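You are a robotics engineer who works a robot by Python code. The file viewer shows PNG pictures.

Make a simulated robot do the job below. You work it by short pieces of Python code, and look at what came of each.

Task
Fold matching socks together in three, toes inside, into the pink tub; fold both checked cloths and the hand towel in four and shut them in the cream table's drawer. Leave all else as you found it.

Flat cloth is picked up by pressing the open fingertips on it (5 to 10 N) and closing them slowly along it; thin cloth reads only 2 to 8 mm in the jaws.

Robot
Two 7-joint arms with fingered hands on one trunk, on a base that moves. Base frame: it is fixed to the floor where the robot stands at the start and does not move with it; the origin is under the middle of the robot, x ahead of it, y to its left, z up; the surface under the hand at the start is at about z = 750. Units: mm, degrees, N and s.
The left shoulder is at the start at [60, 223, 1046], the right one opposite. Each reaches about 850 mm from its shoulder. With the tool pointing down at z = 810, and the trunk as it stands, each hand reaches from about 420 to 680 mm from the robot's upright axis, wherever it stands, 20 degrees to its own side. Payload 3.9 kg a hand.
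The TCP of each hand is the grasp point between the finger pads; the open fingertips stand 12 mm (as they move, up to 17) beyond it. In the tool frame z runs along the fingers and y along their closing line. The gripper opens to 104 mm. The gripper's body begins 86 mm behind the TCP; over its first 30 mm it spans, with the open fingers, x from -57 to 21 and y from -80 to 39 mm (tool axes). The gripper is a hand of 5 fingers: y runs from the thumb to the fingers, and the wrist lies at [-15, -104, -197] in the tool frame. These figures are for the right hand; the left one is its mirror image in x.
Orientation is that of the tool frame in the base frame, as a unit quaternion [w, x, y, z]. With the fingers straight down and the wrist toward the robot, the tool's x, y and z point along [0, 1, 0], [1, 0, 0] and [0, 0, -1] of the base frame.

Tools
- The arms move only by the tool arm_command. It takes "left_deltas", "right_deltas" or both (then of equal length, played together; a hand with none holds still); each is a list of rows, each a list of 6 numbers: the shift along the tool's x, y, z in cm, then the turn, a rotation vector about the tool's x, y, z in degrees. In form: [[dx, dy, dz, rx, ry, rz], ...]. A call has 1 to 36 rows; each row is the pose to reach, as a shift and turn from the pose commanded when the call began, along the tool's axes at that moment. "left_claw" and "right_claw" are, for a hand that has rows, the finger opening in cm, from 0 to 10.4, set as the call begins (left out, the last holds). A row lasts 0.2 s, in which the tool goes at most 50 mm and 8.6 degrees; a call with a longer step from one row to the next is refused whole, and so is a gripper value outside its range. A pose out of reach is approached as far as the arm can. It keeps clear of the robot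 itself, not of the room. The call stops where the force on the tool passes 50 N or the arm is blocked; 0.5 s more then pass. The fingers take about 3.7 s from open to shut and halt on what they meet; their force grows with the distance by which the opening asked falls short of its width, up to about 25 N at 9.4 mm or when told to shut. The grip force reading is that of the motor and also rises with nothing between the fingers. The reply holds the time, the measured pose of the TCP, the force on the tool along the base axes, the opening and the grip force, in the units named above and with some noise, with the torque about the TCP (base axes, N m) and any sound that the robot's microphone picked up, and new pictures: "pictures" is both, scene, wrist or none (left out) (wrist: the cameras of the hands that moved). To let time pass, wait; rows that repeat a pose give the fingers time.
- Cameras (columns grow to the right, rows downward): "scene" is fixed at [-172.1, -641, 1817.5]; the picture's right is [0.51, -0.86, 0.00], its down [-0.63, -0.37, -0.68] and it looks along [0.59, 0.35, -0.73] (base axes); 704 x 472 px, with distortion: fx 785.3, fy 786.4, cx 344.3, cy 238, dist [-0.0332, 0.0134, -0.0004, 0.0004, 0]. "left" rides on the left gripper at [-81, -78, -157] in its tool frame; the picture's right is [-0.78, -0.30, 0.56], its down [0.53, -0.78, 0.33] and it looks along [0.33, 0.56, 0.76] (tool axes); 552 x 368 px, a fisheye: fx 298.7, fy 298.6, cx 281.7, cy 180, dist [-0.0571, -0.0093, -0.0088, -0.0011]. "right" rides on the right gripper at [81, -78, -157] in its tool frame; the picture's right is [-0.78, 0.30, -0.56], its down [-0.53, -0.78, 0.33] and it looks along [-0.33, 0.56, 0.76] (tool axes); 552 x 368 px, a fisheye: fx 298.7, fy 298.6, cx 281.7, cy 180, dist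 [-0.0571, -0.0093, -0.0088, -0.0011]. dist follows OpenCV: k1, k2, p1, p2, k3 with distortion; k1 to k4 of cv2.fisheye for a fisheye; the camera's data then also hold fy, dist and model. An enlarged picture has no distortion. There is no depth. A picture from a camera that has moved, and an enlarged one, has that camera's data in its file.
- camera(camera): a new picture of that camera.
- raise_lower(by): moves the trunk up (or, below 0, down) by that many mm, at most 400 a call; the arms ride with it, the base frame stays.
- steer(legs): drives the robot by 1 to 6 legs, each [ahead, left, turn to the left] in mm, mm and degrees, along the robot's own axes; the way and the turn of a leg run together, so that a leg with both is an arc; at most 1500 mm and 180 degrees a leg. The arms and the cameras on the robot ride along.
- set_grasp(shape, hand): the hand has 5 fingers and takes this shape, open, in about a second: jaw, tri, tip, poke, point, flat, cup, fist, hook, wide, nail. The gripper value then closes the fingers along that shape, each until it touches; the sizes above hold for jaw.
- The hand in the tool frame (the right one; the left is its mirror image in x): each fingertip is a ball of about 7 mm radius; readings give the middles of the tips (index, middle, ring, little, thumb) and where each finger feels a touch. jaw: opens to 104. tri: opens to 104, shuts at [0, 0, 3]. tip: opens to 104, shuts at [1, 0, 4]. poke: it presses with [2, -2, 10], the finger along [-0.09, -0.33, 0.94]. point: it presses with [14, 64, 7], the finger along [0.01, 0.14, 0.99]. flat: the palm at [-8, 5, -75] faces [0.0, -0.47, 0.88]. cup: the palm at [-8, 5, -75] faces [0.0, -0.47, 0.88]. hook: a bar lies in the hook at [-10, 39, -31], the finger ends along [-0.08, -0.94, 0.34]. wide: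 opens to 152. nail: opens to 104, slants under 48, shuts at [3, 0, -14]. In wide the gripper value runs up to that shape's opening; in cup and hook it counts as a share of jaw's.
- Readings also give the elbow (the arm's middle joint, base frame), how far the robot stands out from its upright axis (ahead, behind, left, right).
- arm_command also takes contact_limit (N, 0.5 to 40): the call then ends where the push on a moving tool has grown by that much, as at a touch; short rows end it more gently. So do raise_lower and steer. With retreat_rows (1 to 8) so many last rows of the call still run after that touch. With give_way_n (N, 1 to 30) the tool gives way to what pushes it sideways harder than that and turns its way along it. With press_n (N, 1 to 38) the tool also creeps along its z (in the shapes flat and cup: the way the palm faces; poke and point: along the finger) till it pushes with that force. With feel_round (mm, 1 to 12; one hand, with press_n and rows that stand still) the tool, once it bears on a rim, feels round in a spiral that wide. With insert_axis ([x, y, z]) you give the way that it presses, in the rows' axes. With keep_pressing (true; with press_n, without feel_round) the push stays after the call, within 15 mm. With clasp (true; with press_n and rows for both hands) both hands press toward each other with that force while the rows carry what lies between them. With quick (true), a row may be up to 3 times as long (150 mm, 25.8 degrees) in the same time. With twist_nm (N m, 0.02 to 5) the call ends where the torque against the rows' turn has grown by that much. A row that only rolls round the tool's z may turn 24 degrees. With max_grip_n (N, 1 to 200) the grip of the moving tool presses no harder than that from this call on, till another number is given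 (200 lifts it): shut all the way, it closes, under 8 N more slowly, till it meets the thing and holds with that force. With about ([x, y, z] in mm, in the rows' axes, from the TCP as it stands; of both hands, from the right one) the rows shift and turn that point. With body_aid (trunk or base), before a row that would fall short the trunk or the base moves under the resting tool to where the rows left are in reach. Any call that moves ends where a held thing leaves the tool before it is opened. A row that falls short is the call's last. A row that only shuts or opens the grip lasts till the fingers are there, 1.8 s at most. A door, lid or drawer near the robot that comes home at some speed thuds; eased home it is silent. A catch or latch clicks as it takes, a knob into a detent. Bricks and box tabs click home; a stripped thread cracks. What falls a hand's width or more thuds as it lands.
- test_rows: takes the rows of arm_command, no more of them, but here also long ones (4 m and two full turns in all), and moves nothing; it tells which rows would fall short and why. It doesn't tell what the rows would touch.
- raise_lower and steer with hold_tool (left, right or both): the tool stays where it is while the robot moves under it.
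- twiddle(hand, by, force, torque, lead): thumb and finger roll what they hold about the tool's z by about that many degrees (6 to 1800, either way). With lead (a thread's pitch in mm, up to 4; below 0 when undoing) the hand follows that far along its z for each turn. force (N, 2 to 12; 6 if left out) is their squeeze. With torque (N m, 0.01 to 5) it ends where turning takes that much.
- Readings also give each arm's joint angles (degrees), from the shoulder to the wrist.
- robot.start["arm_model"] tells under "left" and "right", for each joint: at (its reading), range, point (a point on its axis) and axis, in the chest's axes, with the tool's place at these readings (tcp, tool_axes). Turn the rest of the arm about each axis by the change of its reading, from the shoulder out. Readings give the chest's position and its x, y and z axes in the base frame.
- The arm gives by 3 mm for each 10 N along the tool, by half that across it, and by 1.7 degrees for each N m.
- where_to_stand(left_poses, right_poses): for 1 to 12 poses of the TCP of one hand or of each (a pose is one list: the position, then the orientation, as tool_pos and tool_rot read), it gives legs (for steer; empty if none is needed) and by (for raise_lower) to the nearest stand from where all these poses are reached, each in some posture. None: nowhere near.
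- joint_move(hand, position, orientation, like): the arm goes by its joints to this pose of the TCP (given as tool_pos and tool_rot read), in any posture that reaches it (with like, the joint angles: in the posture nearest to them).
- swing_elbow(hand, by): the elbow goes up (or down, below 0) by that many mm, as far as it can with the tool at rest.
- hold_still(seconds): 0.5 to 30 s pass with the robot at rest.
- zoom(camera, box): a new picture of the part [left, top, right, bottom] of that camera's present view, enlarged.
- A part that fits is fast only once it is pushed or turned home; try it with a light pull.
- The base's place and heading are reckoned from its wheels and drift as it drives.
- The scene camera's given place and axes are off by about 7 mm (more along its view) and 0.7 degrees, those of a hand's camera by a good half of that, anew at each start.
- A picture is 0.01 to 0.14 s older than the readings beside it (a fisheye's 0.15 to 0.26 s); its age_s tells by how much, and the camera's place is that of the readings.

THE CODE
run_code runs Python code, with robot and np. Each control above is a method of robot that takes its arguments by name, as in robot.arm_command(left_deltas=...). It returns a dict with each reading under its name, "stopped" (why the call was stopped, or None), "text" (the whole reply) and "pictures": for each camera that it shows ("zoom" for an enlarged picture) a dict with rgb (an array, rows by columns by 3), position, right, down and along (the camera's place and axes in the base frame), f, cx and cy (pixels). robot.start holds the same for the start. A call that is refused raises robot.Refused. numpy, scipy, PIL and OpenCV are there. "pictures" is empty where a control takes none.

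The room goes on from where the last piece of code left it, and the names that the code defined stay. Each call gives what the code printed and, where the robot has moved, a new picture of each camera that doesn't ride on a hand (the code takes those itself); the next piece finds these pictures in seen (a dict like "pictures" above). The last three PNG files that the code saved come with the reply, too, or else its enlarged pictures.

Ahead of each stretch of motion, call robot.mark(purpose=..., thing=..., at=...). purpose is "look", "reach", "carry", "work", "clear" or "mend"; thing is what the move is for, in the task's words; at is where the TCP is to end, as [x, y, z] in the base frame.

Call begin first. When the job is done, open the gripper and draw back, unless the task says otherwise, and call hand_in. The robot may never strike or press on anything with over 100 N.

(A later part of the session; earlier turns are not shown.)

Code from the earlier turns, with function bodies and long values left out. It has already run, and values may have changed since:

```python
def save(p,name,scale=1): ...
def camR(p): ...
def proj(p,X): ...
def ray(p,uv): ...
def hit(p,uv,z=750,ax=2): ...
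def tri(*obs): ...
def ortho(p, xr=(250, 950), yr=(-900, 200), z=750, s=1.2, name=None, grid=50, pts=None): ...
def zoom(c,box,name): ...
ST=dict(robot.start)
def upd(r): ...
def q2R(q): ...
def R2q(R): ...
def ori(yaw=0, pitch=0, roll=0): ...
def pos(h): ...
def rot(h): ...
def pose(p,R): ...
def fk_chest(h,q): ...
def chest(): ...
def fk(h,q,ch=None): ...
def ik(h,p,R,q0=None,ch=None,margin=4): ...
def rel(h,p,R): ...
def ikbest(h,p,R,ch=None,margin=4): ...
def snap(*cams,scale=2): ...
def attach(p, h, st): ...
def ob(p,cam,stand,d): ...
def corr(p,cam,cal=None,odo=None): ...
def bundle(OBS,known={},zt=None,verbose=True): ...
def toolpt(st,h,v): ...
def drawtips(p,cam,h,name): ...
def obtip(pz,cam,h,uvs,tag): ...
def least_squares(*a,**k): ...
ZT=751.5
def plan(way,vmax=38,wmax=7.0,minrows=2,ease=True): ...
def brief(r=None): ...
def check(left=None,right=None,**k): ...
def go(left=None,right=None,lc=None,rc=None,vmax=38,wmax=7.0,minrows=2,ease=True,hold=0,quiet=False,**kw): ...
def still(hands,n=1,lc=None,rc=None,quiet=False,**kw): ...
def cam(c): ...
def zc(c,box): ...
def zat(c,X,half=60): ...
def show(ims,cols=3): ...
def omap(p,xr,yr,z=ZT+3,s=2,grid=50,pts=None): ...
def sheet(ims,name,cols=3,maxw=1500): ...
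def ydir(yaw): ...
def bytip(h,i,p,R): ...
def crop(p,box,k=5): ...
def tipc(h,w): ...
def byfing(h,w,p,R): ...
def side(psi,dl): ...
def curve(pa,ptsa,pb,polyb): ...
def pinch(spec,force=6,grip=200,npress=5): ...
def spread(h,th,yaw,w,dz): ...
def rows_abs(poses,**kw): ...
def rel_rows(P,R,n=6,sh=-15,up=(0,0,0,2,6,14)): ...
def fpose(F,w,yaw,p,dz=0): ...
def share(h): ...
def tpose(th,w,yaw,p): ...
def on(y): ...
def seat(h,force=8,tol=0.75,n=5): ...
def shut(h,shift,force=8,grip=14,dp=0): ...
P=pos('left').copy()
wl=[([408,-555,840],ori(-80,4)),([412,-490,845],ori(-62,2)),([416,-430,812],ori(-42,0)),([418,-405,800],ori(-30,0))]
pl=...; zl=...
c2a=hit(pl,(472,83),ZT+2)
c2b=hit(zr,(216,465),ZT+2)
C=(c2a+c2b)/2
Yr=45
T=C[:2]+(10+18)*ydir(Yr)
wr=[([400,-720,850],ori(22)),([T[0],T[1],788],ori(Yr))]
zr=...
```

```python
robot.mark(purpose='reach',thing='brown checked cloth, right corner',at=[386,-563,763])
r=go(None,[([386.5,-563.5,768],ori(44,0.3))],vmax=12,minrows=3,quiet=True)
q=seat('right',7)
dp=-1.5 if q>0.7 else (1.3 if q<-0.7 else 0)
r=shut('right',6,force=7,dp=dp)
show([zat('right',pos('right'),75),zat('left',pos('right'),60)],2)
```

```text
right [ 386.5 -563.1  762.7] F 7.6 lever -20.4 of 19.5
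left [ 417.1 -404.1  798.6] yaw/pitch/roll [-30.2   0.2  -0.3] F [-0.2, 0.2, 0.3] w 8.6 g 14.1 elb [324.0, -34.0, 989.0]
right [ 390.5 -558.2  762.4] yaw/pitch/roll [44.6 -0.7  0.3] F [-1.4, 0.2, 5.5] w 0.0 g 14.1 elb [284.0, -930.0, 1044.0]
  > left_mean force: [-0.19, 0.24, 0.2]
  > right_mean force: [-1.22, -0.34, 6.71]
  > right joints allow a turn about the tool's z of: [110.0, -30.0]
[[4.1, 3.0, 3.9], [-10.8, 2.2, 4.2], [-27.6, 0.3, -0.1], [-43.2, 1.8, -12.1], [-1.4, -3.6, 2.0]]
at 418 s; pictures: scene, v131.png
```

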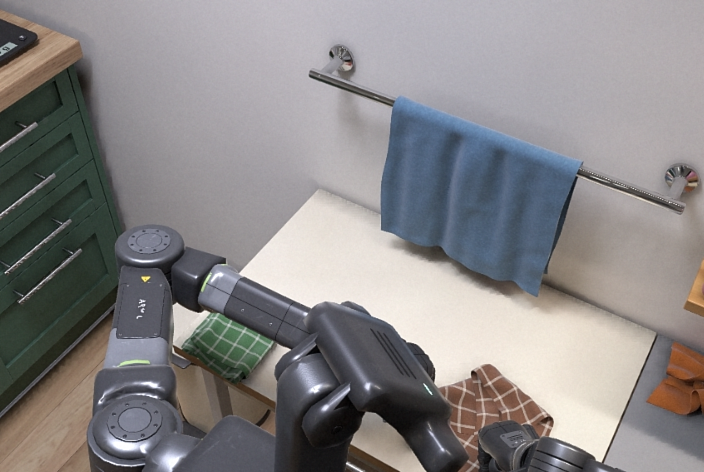

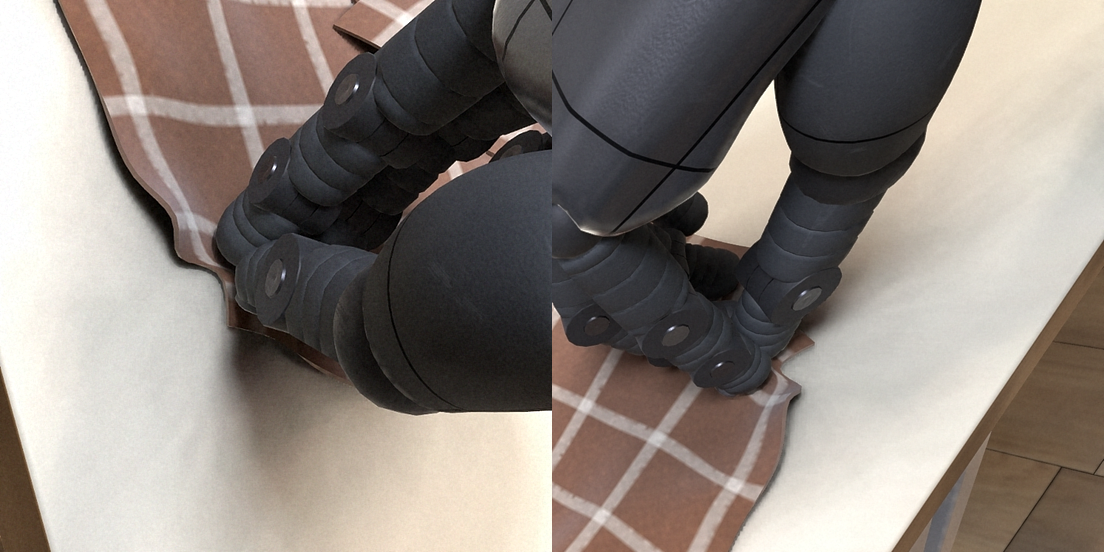

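```python
wl=[([414,-412,840],ori(-28)),([402,-432,940],ori(-22)),([390,-445,1025],ori(-20))]
wr=[([391,-585,825],ori(42)),([388,-618,938],ori(36)),([384,-637,1025],ori(32))]
if check(wl,wr,vmax=30):
    robot.mark(purpose='work',thing='brown checked cloth: first fold',at=[384,-637,1025])
    r=go(wl,wr,vmax=30,hold=2)
    pl=cam('left'); pr=cam('right'); z1=zc('scene',[400,270,704,472])
    show([pl,pr,z1],2)
```

```text
12 rows: every row is in reach
left [ 390.6 -446.4 1024.8] yaw/pitch/roll [-20.   -0.1   0.2] F [-0.2, 0.4, 0.0] w 8.6 g 13.7 elb [364.0, -115.0, 1133.0]
right [ 384.  -637.2 1023.3] yaw/pitch/roll [31.8 -0.1 -0.1] F [-0.2, -0.1, 0.2] w 0.0 g 2.6 elb [187.0, -972.0, 1143.0]
  > left_mean force: [-0.19, 0.45, 0.1]
  > right_mean force: [-0.29, -0.14, 0.12]
  > left joints allow a turn about the tool's z of: [220.0, -140.0]
  > right joints allow a turn about the tool's z of: [160.0, -200.0]
at 422 s; pictures: scene, v132.png
```

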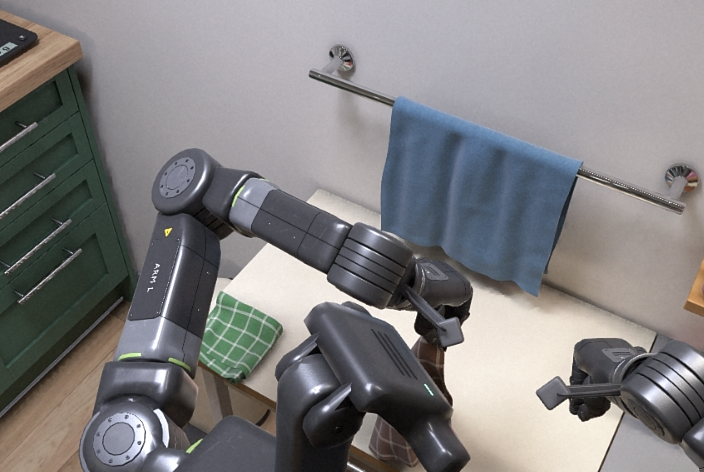

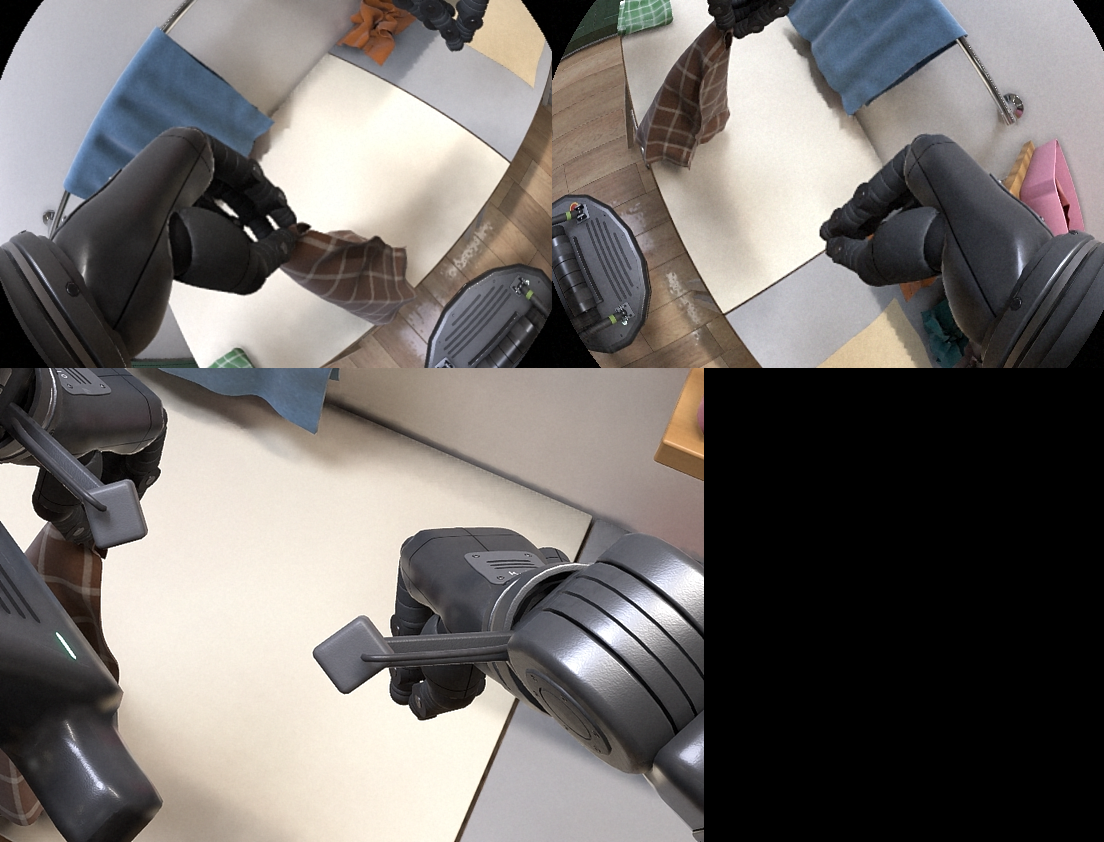

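```python
zl=zc('left',[270,200,440,340]); zr=zc('right',[60,20,210,190]); z1=zc('scene',[330,320,500,472])
show([zl,zr,z1],2)
```

```text
at 424 s; pictures: v133.png
```

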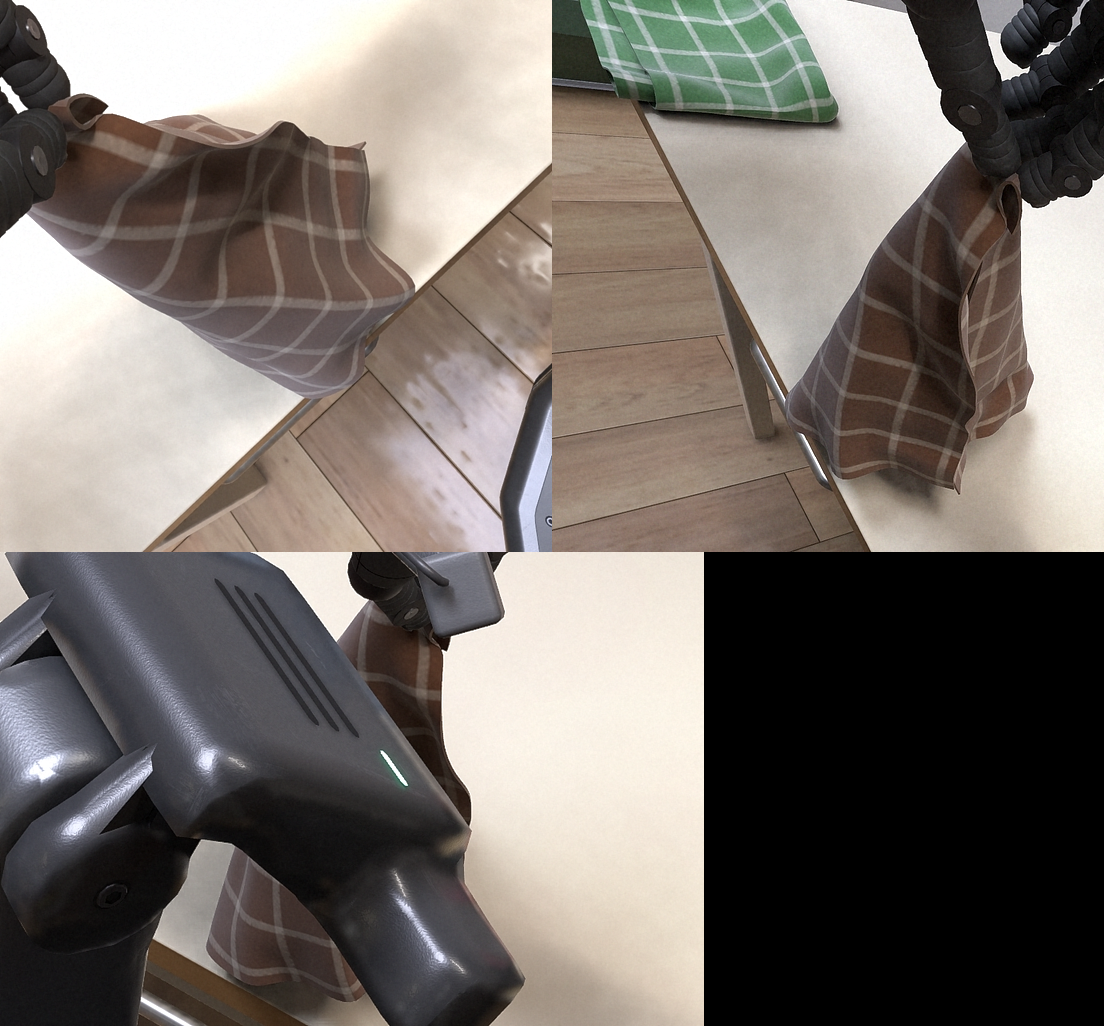

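```python
print('C2',tri((zl,(366,143)),(zr,(407,494))))
print('next',tri((zl,(366,235)),(zr,(345,467))),tri((zl,(413,291)),(zr,(290,478))))
print('edge',tri((zl,(288,122)),(zr,(412,318))))
zl2=zat('left',[385,-485,790],36); zr2=zat('right',[385,-485,800],36)
show([zl2,zr2],2)
```

```text
C2 (array([ 387.2, -496.7,  806.9]), [0.9, 0.9])
next (array([ 363. , -465. ,  801.5]), [2.0, 2.0]) (array([ 334.8, -460.4,  798.1]), [1.3, 1.3])
edge (array([ 358.1, -489.5,  996.4]), [2.4, 2.4])
at 424 s; pictures: v134.png
```

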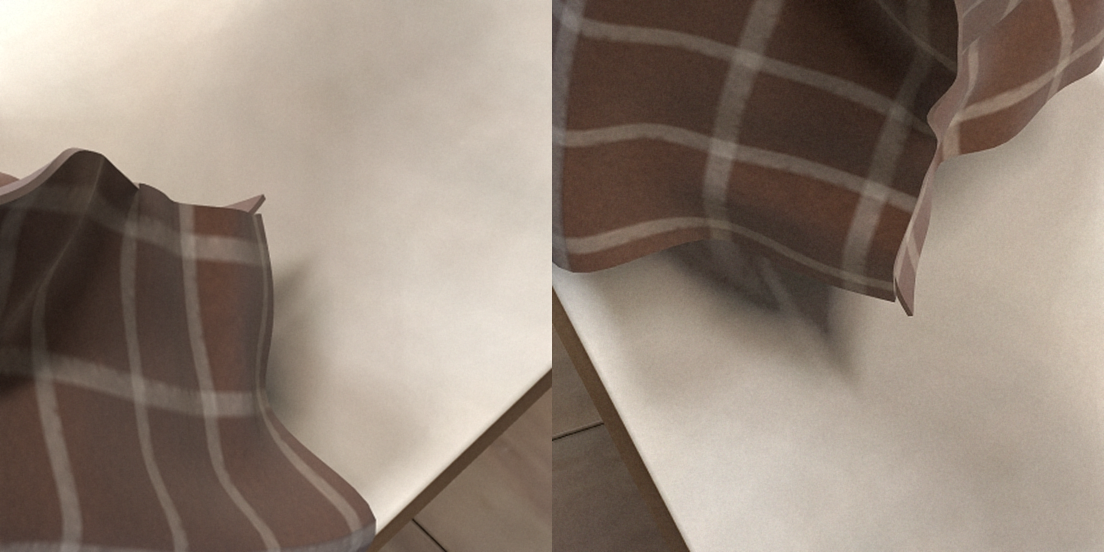

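```python
zr3=zc('right',[135,25,200,100]); zr4=zc('right',[120,90,195,175]); zl3=zc('left',[285,205,365,285])
show([zr3,zr4,zl3],3)
```

```text
at 424 s; pictures: v135.png
```

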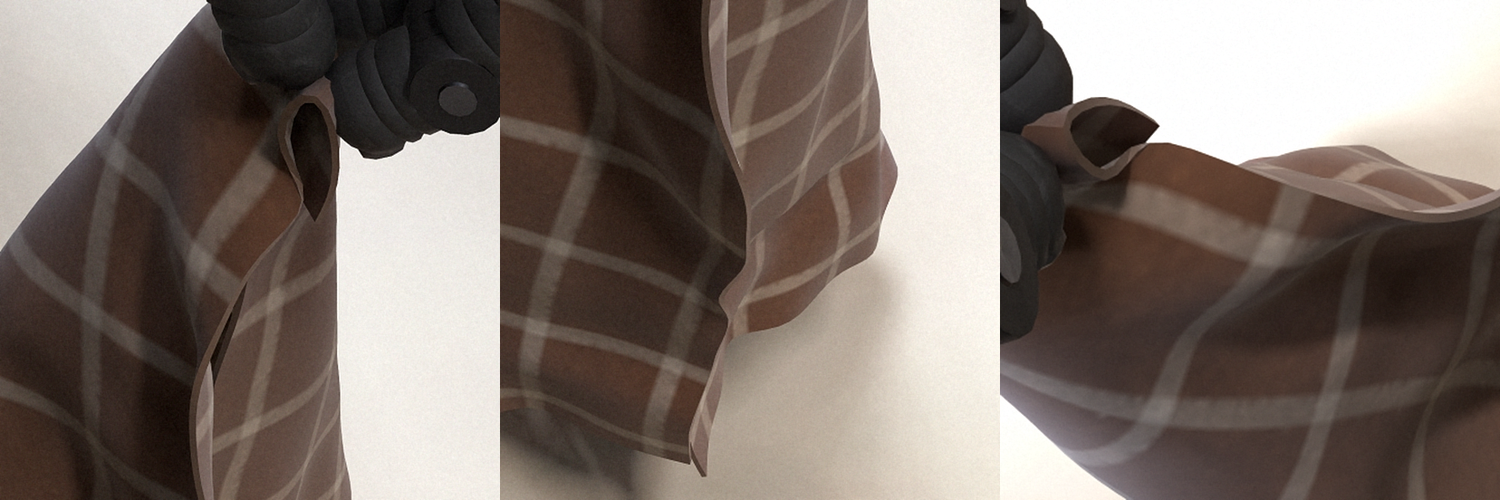

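```python
wl=[([430,-448,985],ori(-20)),([500,-452,920],ori(-18)),([575,-462,850],ori(-16)),([630,-470,805],ori(-15))]
wr=[([384,-660,1000],ori(32)),([386,-680,960],ori(34)),([388,-685,920],ori(36)),([390,-685,890],ori(38))]
if check(wl,wr,vmax=26):
    robot.mark(purpose='mend',thing='brown checked cloth: free its right corner',at=[630,-470,805])
    r=go(wl,wr,rc=3.0,vmax=26)
    pl=cam('left'); pr=cam('right'); z1=zc('scene',[400,300,640,472]); zr=zc('right',[60,0,300,220])
    show([pl,zr,z1,np.array(omap(pr,(320,650),(-640,-340),s=1.8))],2)
```

```text
15 rows: every row is in reach
left [ 629.6 -469.7  805.1] yaw/pitch/roll [-15.    0.2   0. ] F [-0.5, 0.3, 0.4] w 8.6 g 14.7 elb [387.0, -160.0, 999.0]
right [ 389.8 -685.4  889.9] yaw/pitch/roll [37.6 -0.   0. ] F [-0.3, -0.2, 0.5] w 28.5 g 0.0 elb [135.0, -1003.0, 1068.0]
  > left joints allow a turn about the tool's z of: [90.0, -90.0]
  > right joints allow a turn about the tool's z of: [20.0, -210.0]
at 428 s; pictures: scene, v136.png
```

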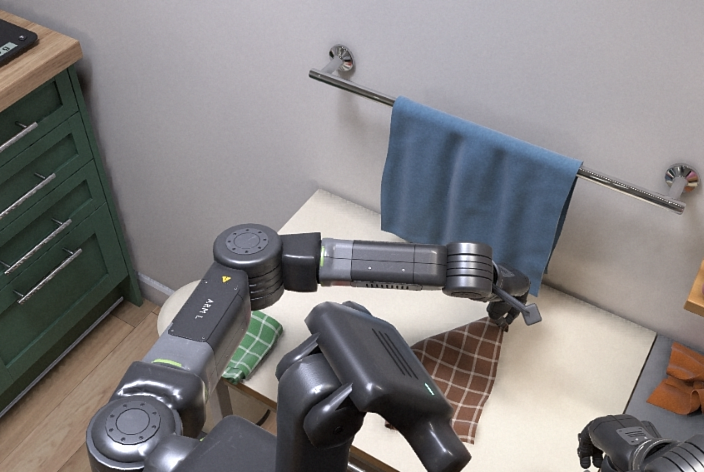

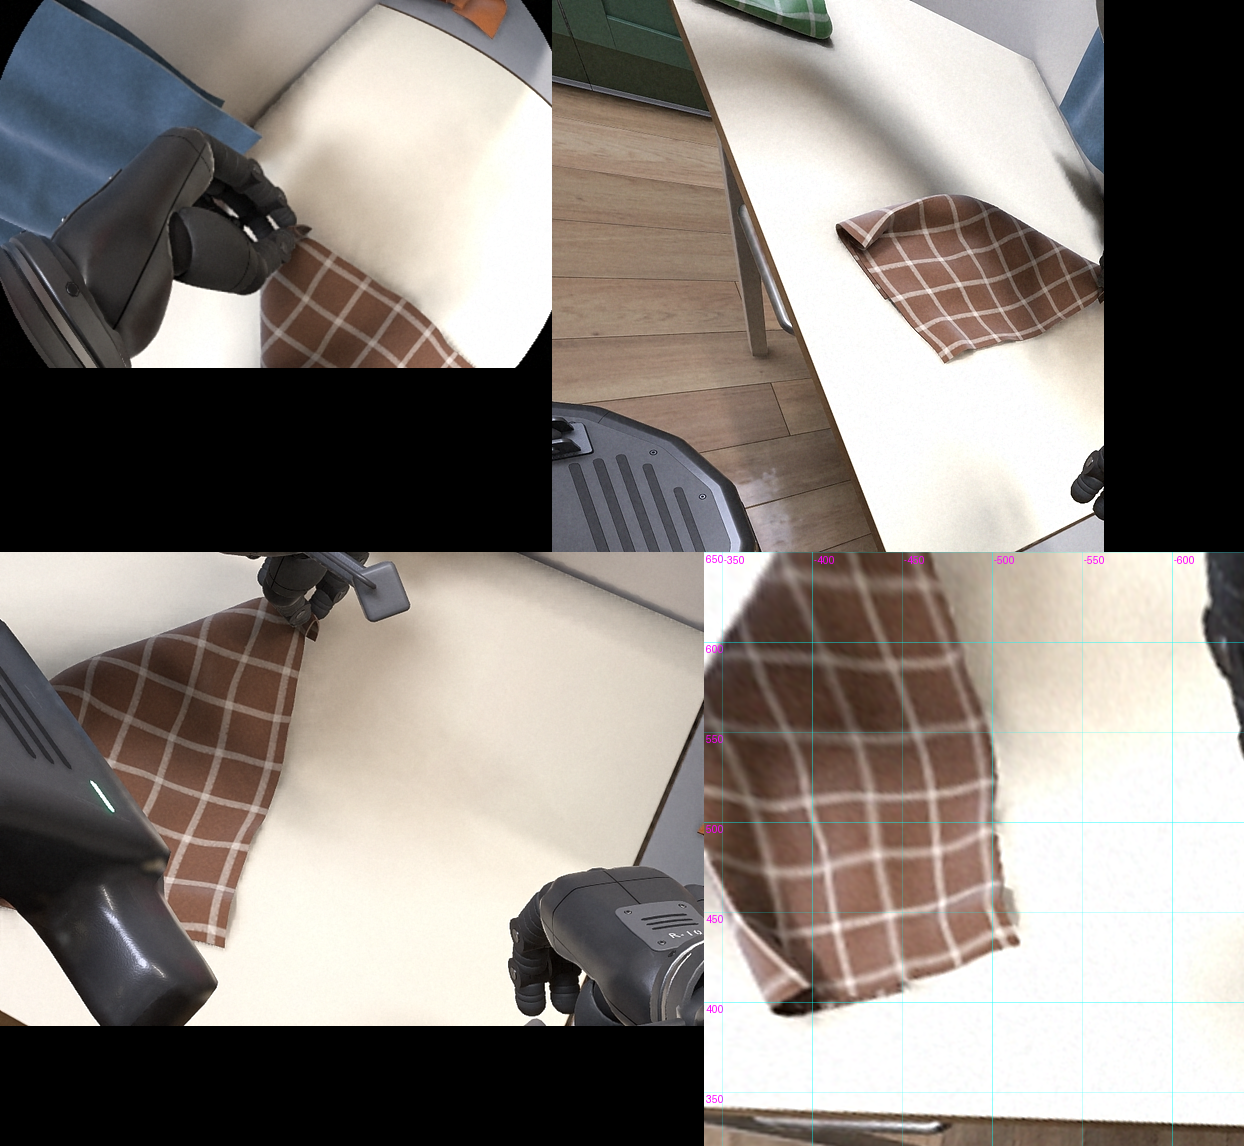

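```python
zr=zat('right',[445,-500,755],30); z1=zat('scene',[450,-500,755],26); zr2=zat('right',[430,-400,760],45)
show([zr,z1,zr2,np.array(omap(zr,(400,500),(-540,-440),s=5,grid=20))],2)
```

```text
at 428 s; pictures: v137.png
```

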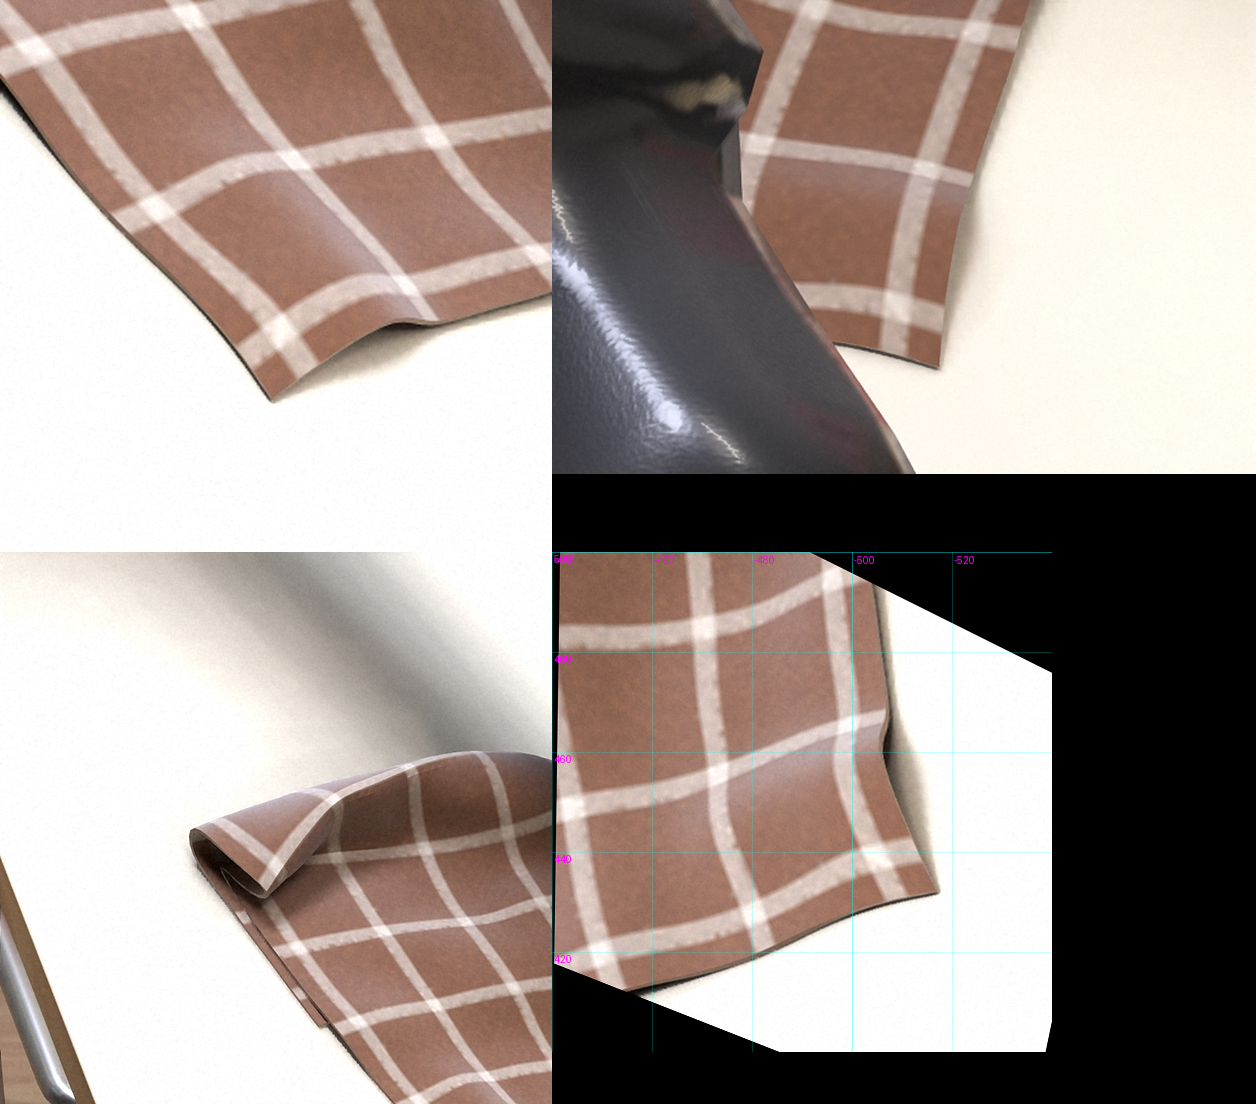

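```python
Yr=9; thb=np.array([439,-494.]); T=thb+22*ydir(Yr)
wr=[([420,-590,840],ori(25)),([T[0],T[1],786],ori(Yr,-0.8))]
if check(None,wr):
    robot.mark(purpose='reach',thing='brown checked cloth, right corner',at=[float(T[0]),float(T[1]),786])
    r=go(None,wr,rc=3.0)
    zr=zat('right',[455,-492,755],70)
    tr=[toolpt(ST,'right',t) for t in ST['right_fingertips']]
    show([np.array(omap(zr,(400,510),(-540,-430),s=5,grid=20,pts=tr)),cam('right')],2); print(np.round(tr))
```

```text
9 rows: every row is in reach
left [ 630.  -469.3  805.5] yaw/pitch/roll [-15.    0.1  -0.1] F [-0.2, 0.2, 0.3] w 8.6 g 13.6 elb [387.0, -160.0, 1002.0]
right [ 459.6 -490.1  785.1] yaw/pitch/roll [ 9.3 -0.8 -0.4] F [-0.3, 0.0, 0.3] w 28.5 g 0.0 elb [368.0, -813.0, 1059.0]
  > right joints allow a turn about the tool's z of: [90.0, -140.0]
[[ 481. -481.  781.]
 [ 483. -497.  781.]
 [ 486. -514.  785.]
 [ 492. -528.  797.]
 [ 437. -494.  782.]]
at 430 s; pictures: scene, v138.png
```

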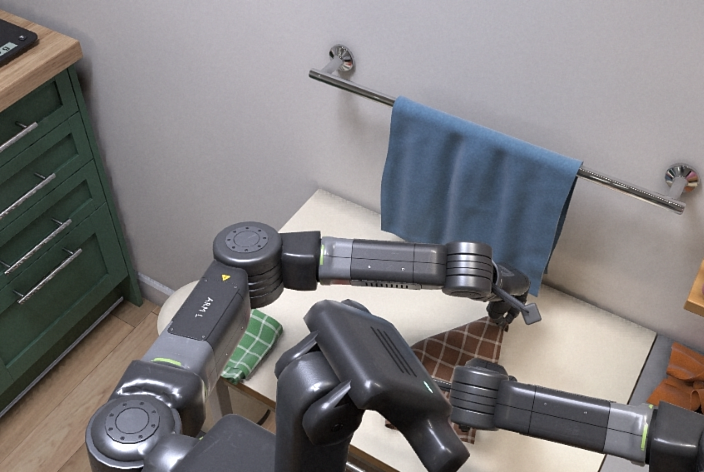

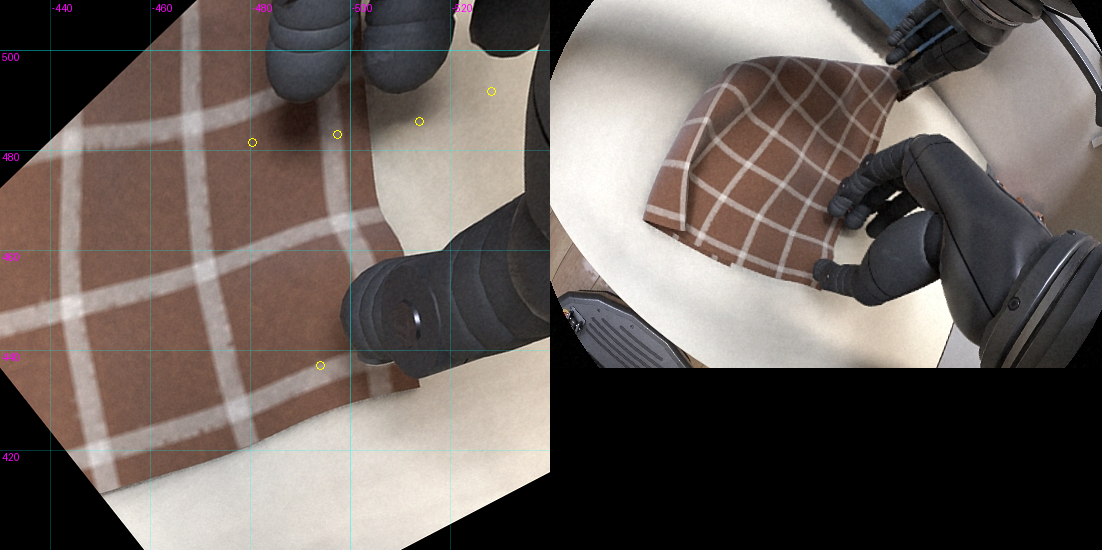

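```python
def balance(hs,force=8,target=0.0,tol=0.55,it=3):
    def lev(h): return share(h)[2]/(ST[h+'_grip_width']/2+7)
    r=still(hs,4,press_n=force,quiet=True)
    for k in range(it):
        a={}; need=False
        for h in hs:
            F=ST[h+'_wrist_force'][2]; q=lev(h); d=0
            if F<force*.55: need=True
            elif abs(q-target)>tol: need=True; d=float(np.clip(-(q-target)*1.5,-1.7,1.7))
            a[h+'_deltas']=[[0,0,0,d,0,0]]*2; print(k,h,'z',pos(h)[2],'F',F,'q',round(q,2),'d',round(d,1))
        if not need: break
        r=upd(robot.arm_command(**a,press_n=force))
    else:
        for h in hs: print('end',h,pos(h)[2],ST[h+'_wrist_force'][2],round(lev(h),2))
    return r
robot.mark(purpose='reach',thing='brown checked cloth, right corner',at=[459,-490,763])
r=go(None,[([459,-489.5,767],ori(9,-1.2))],vmax=12,minrows=3,quiet=True)
r=balance(['right'],8)
r=shut('right',13,force=8)
P=pos('right').copy()
robot.mark(purpose='work',thing='brown checked cloth: first fold',at=[float(P[0]),float(P[1]-4),790])
r=go(None,[([P[0],P[1]-4,792],ori(14))],vmax=12,hold=1)
print(ST['right_fingertips'])
show([zat('right',pos('right'),90),zc('scene',[400,300,640,472])],2)
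```

```text
0 right z 763.0 F 8.4 q 0.91 d -1.4
1 right z 761.9 F 7.5 q -0.32 d 0
left [ 629.8 -469.3  805.5] yaw/pitch/roll [-15.    0.1  -0.1] F [-0.1, 0.0, 0.2] w 8.6 g 14.1 elb [387.0, -160.0, 1002.0]
right [ 472.1 -487.4  761.9] yaw/pitch/roll [8.8 0.5 0.4] F [-1.7, -0.3, 9.0] w 6.7 g 14.3 elb [369.0, -812.0, 1040.0]
  > left_mean force: [-0.14, 0.28, 0.21]
  > right_mean force: [-1.89, -0.41, 8.68]
  > right joints allow a turn about the tool's z of: [90.0, -50.0]
[[6.3, 7.2, 2.5], [-11.3, 6.6, 1.7], [-27.5, 4.5, 1.3], [-41.9, 6.9, -11.7], [-0.1, -5.2, -0.1]]
left [ 630.1 -469.3  805.6] yaw/pitch/roll [-15.    0.1  -0.1] F [-0.2, 0.4, 0.3] w 8.6 g 14.0 elb [387.0, -160.0, 1002.0]
right [ 472.1 -491.9  787.7] yaw/pitch/roll [14.2 -0.3 -0.1] F [-0.4, 0.0, 0.4] w 6.4 g 14.3 elb [363.0, -826.0, 1057.0]
  > right joints allow a turn about the tool's z of: [90.0, -140.0]
[[5.5, 8.5, 3.4], [-11.3, 6.6, 1.7], [-28.3, 4.8, -0.3], [-43.2, 6.4, -12.5], [0.2, -3.3, 0.0]]
at 438 s; pictures: scene, v139.png
```

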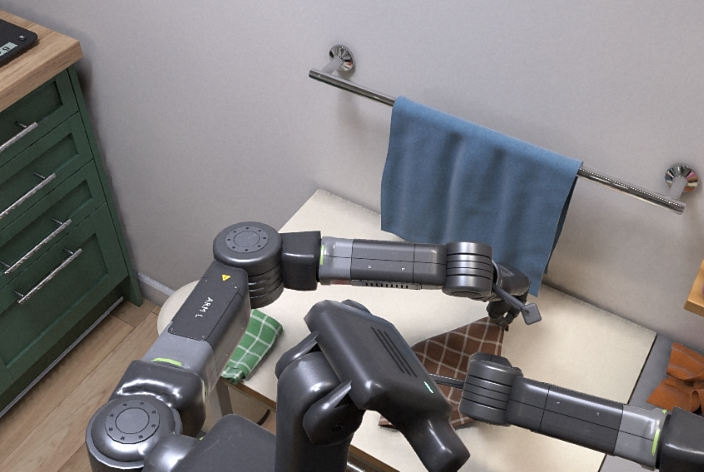

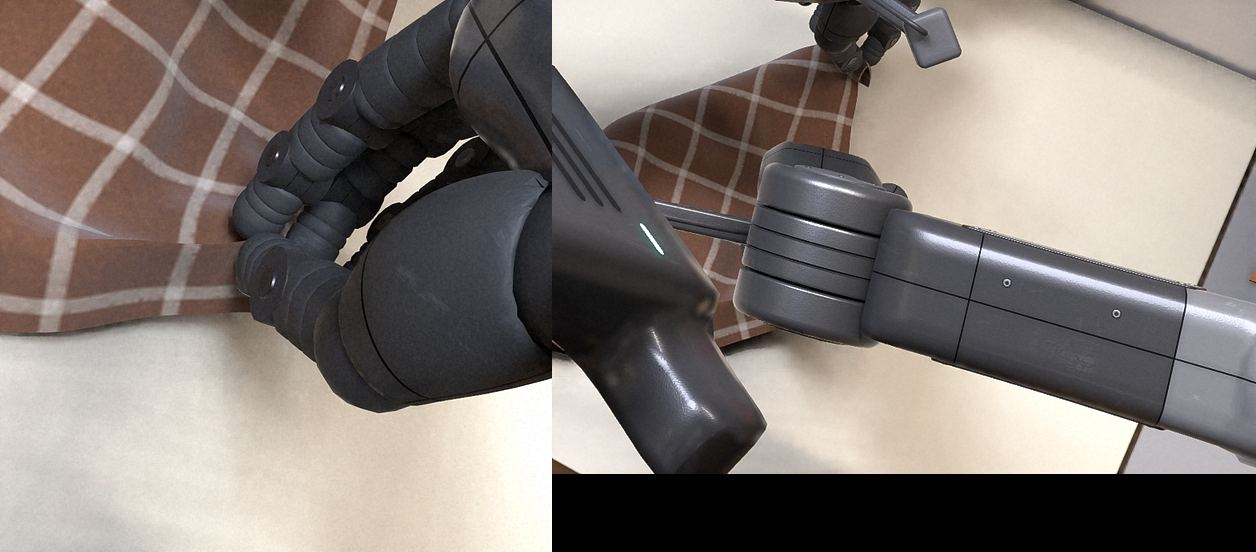

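```python
wl=[([620,-485,850],ori(-12)),([596,-545,945],ori(-8)),([574,-608,1025],ori(-5))]
wr=[([459,-505,842],ori(10)),([432,-555,943],ori(6)),([409,-612,1025],ori(3))]
if check(wl,wr,vmax=28):
    robot.mark(purpose='work',thing='brown checked cloth: first fold',at=[409,-612,1025])
    r=go(wl,wr,vmax=28,hold=2)
    pl=cam('left'); pr=cam('right'); z1=zc('scene',[420,270,704,472])
    show([pl,pr,z1],2)
```

```text
12 rows: every row is in reach
left [ 574.4 -609.3 1024.4] yaw/pitch/roll [-5.2  0.1 -0.1] F [-0.1, 0.0, 0.2] w 8.6 g 13.9 elb [371.0, -302.0, 1163.0]
right [ 409.  -611.6 1025. ] yaw/pitch/roll [ 3.1 -0.2  0.1] F [-0.2, 0.2, 0.2] w 6.4 g 14.3 elb [255.0, -924.0, 1167.0]
  > left_mean force: [-0.16, 0.21, 0.12]
  > right_mean force: [-0.19, 0.14, 0.24]
  > left joints allow a turn about the tool's z of: [90.0, -30.0]
  > right joints allow a turn about the tool's z of: [80.0, -130.0]
at 442 s; pictures: scene, v140.png
```

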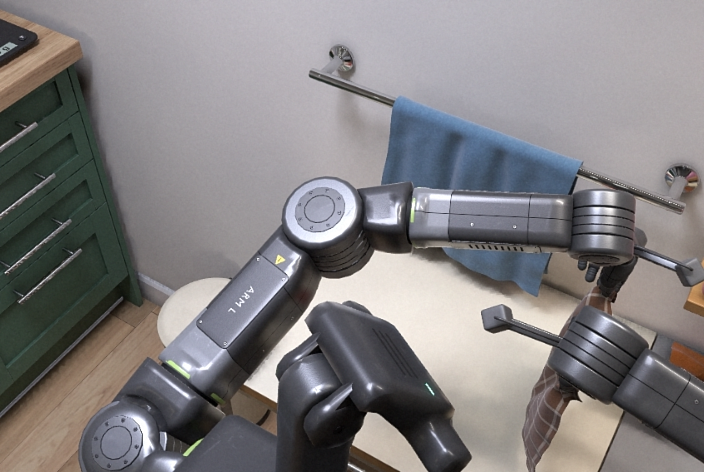

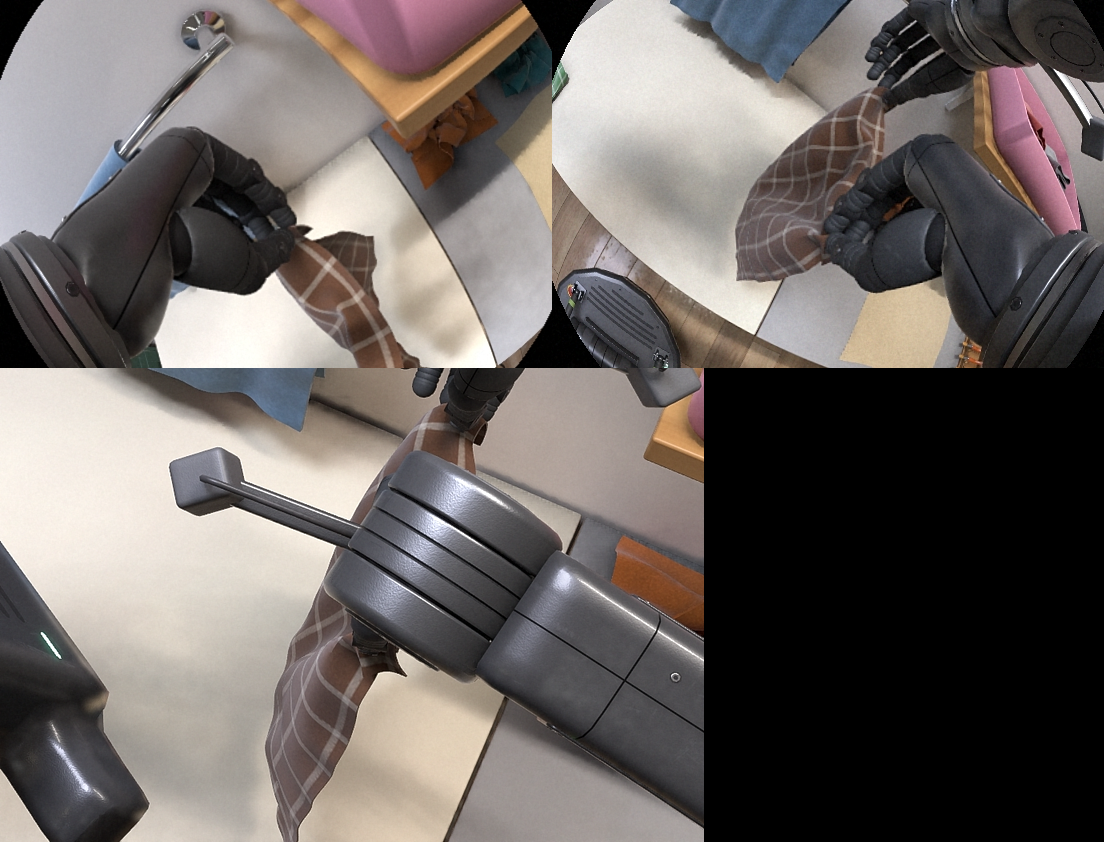

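```python
zl=zc('left',[270,200,440,368]); zr=zc('right',[160,80,360,300])
show([zl,zr],2)
print('near',tri((pr,(186,280)),(z1,(290,472))))
for z in (770,790,810): print(hit(pl,(374,237),z).round())
```

```text
near (array([ 382.9, -607.8,  839.2]), [2.1, 2.1])
[ 621. -620.  770.]
[ 614. -623.  790.]
[ 608. -626.  810.]
at 442 s; pictures: v141.png
```

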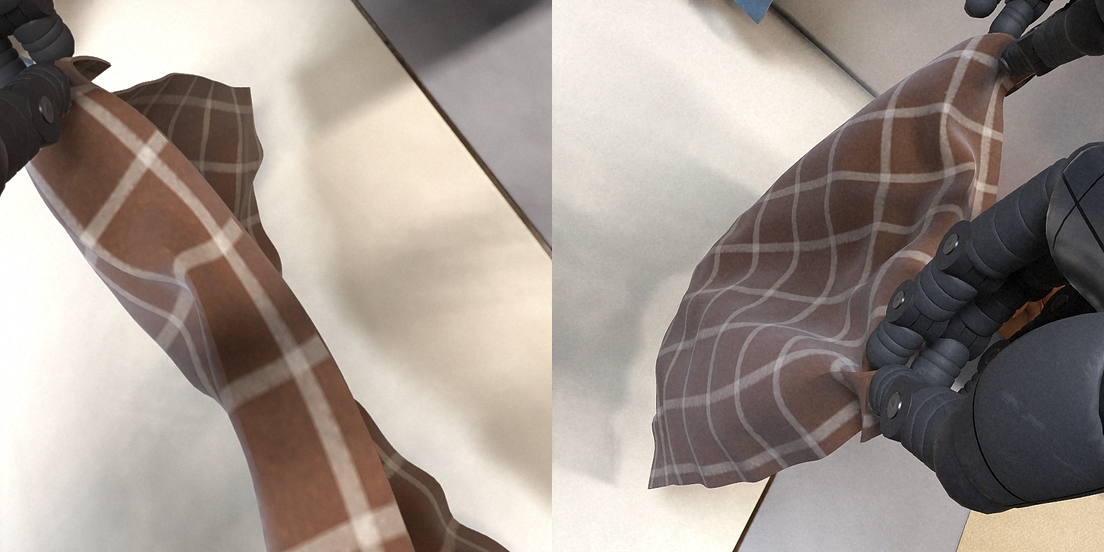

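```python
path=[(-628,1000),(-618,978),(-575,935),(-515,885),(-455,852),(-405,842)]
wl=[([576,y+2,z],ori(-5)) for y,z in path]; wr=[([411,y-1,z],ori(3)) for y,z in path]
if check(wl,wr,vmax=22):
    robot.mark(purpose='work',thing='brown checked cloth: first fold',at=[411,-406,842])
    r=go(wl,wr,vmax=22)
    pl=cam('left'); pr=cam('right'); z1=zc('scene',[400,270,704,472])
    show([pl,pr,z1,np.array(omap(pl,(320,680),(-700,-380),s=1.5))],2)
```

```text
17 rows: every row is in reach
left [ 574.6 -402.   842.9] yaw/pitch/roll [-4.6 -0.2 -0. ] F [-0.2, 0.4, 0.2] w 8.6 g 13.5 elb [367.0, -96.0, 1076.0]
right [ 412.  -406.2  841.3] yaw/pitch/roll [ 3.   0.2 -0.1] F [-0.4, 0.2, 0.3] w 6.4 g 13.6 elb [391.0, -711.0, 1098.0]
  > left joints allow a turn about the tool's z of: [160.0, -140.0]
  > right joints allow a turn about the tool's z of: [70.0, -130.0]
at 447 s; pictures: scene, v142.png
```

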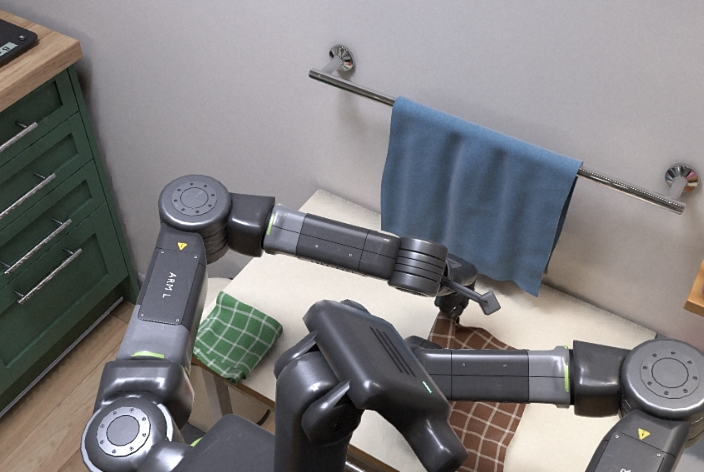

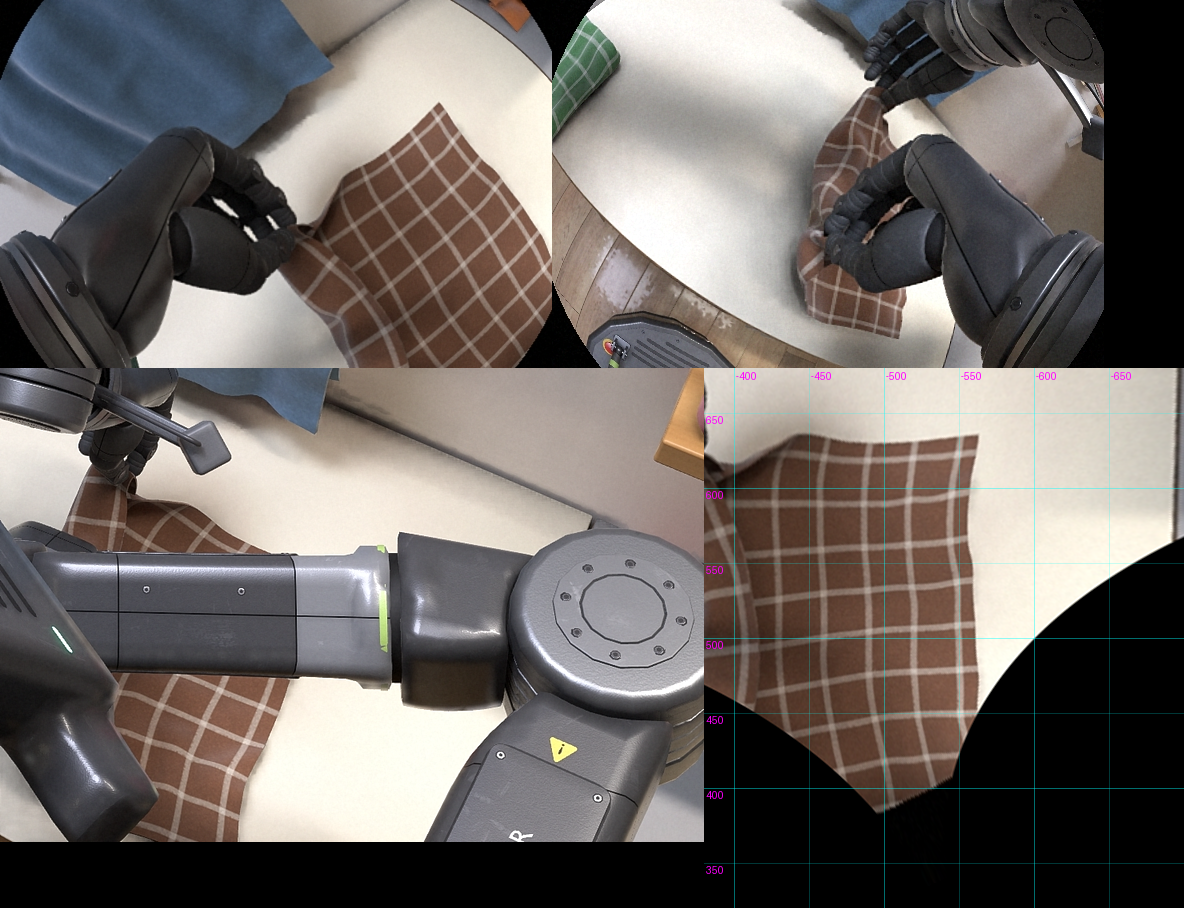

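```python
print(hit(pr,(347,338),ZT+1.5).round(),hit(pl,(439,103),ZT+1.5).round(), hit(pr,(257,316),ZT+4).round())
zl=zc('left',[270,150,420,330]); zr=zc('right',[220,210,380,360])
show([zl,zr],2)
```

```text
[ 389. -577.  753.] [ 635. -563.  753.] [ 371. -453.  756.]
at 447 s; pictures: v143.png
```

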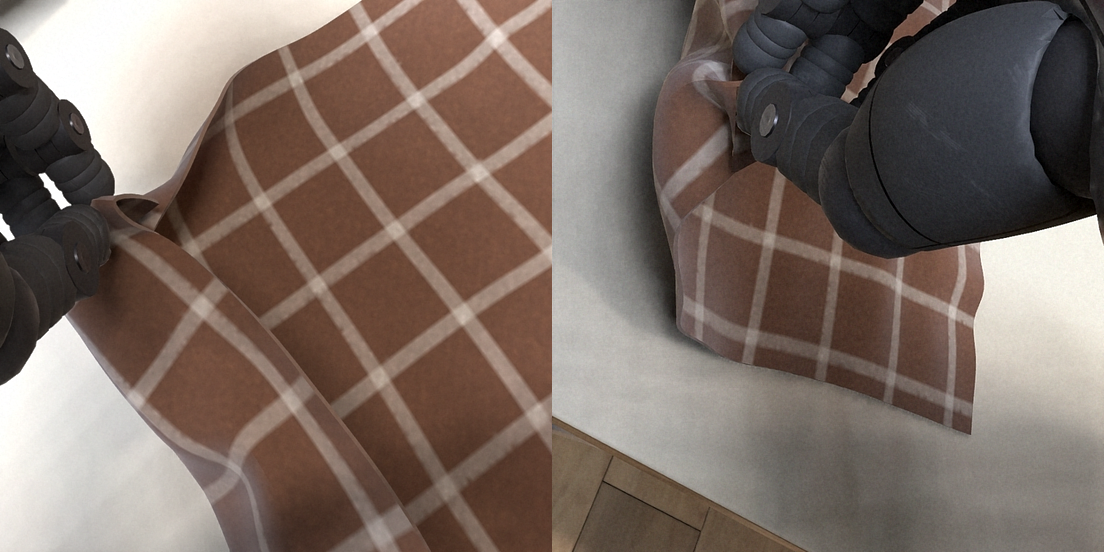

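```python
sl=pos('left').copy(); sr=pos('right').copy(); fl=np.array([593,-549.]); fr=np.array([428,-560.])
path=[(.2,855),(.47,858),(.76,835),(.96,802),(1.0,778)]
wl=[([*(sl[:2]+(fl-sl[:2])*t),z],ori(-4+3*t)) for t,z in path]; wr=[([*(sr[:2]+(fr-sr[:2])*t),z],ori(3+2*t)) for t,z in path]
if check(wl,wr,vmax=18):
    robot.mark(purpose='work',thing='brown checked cloth: first fold',at=[428,-560,778])
    r=go(wl,wr,vmax=18)
    pl=cam('left'); pr=cam('right'); z1=zc('scene',[420,300,680,472]); zl=zat('left',[590,-550,760],90); zr=zat('right',[460,-500,760],130)
    show([zl,zr,z1,np.array(omap(pr,(340,680),(-640,-380),s=1.6))],2)
```

```text
13 rows: every row is in reach
left [ 592.5 -549.3  777.9] yaw/pitch/roll [-1.5  0.1  0.2] F [-0.2, 0.3, 0.5] w 8.6 g 13.9 elb [399.0, -247.0, 1033.0]
right [ 428.  -561.6  777.7] yaw/pitch/roll [ 5.1 -0.2 -0.1] F [-0.4, 0.1, 0.5] w 6.4 g 14.2 elb [332.0, -876.0, 1060.0]
  > left joints allow a turn about the tool's z of: [110.0, -60.0]
  > right joints allow a turn about the tool's z of: [80.0, -60.0]
at 451 s; pictures: scene, v144.png
```

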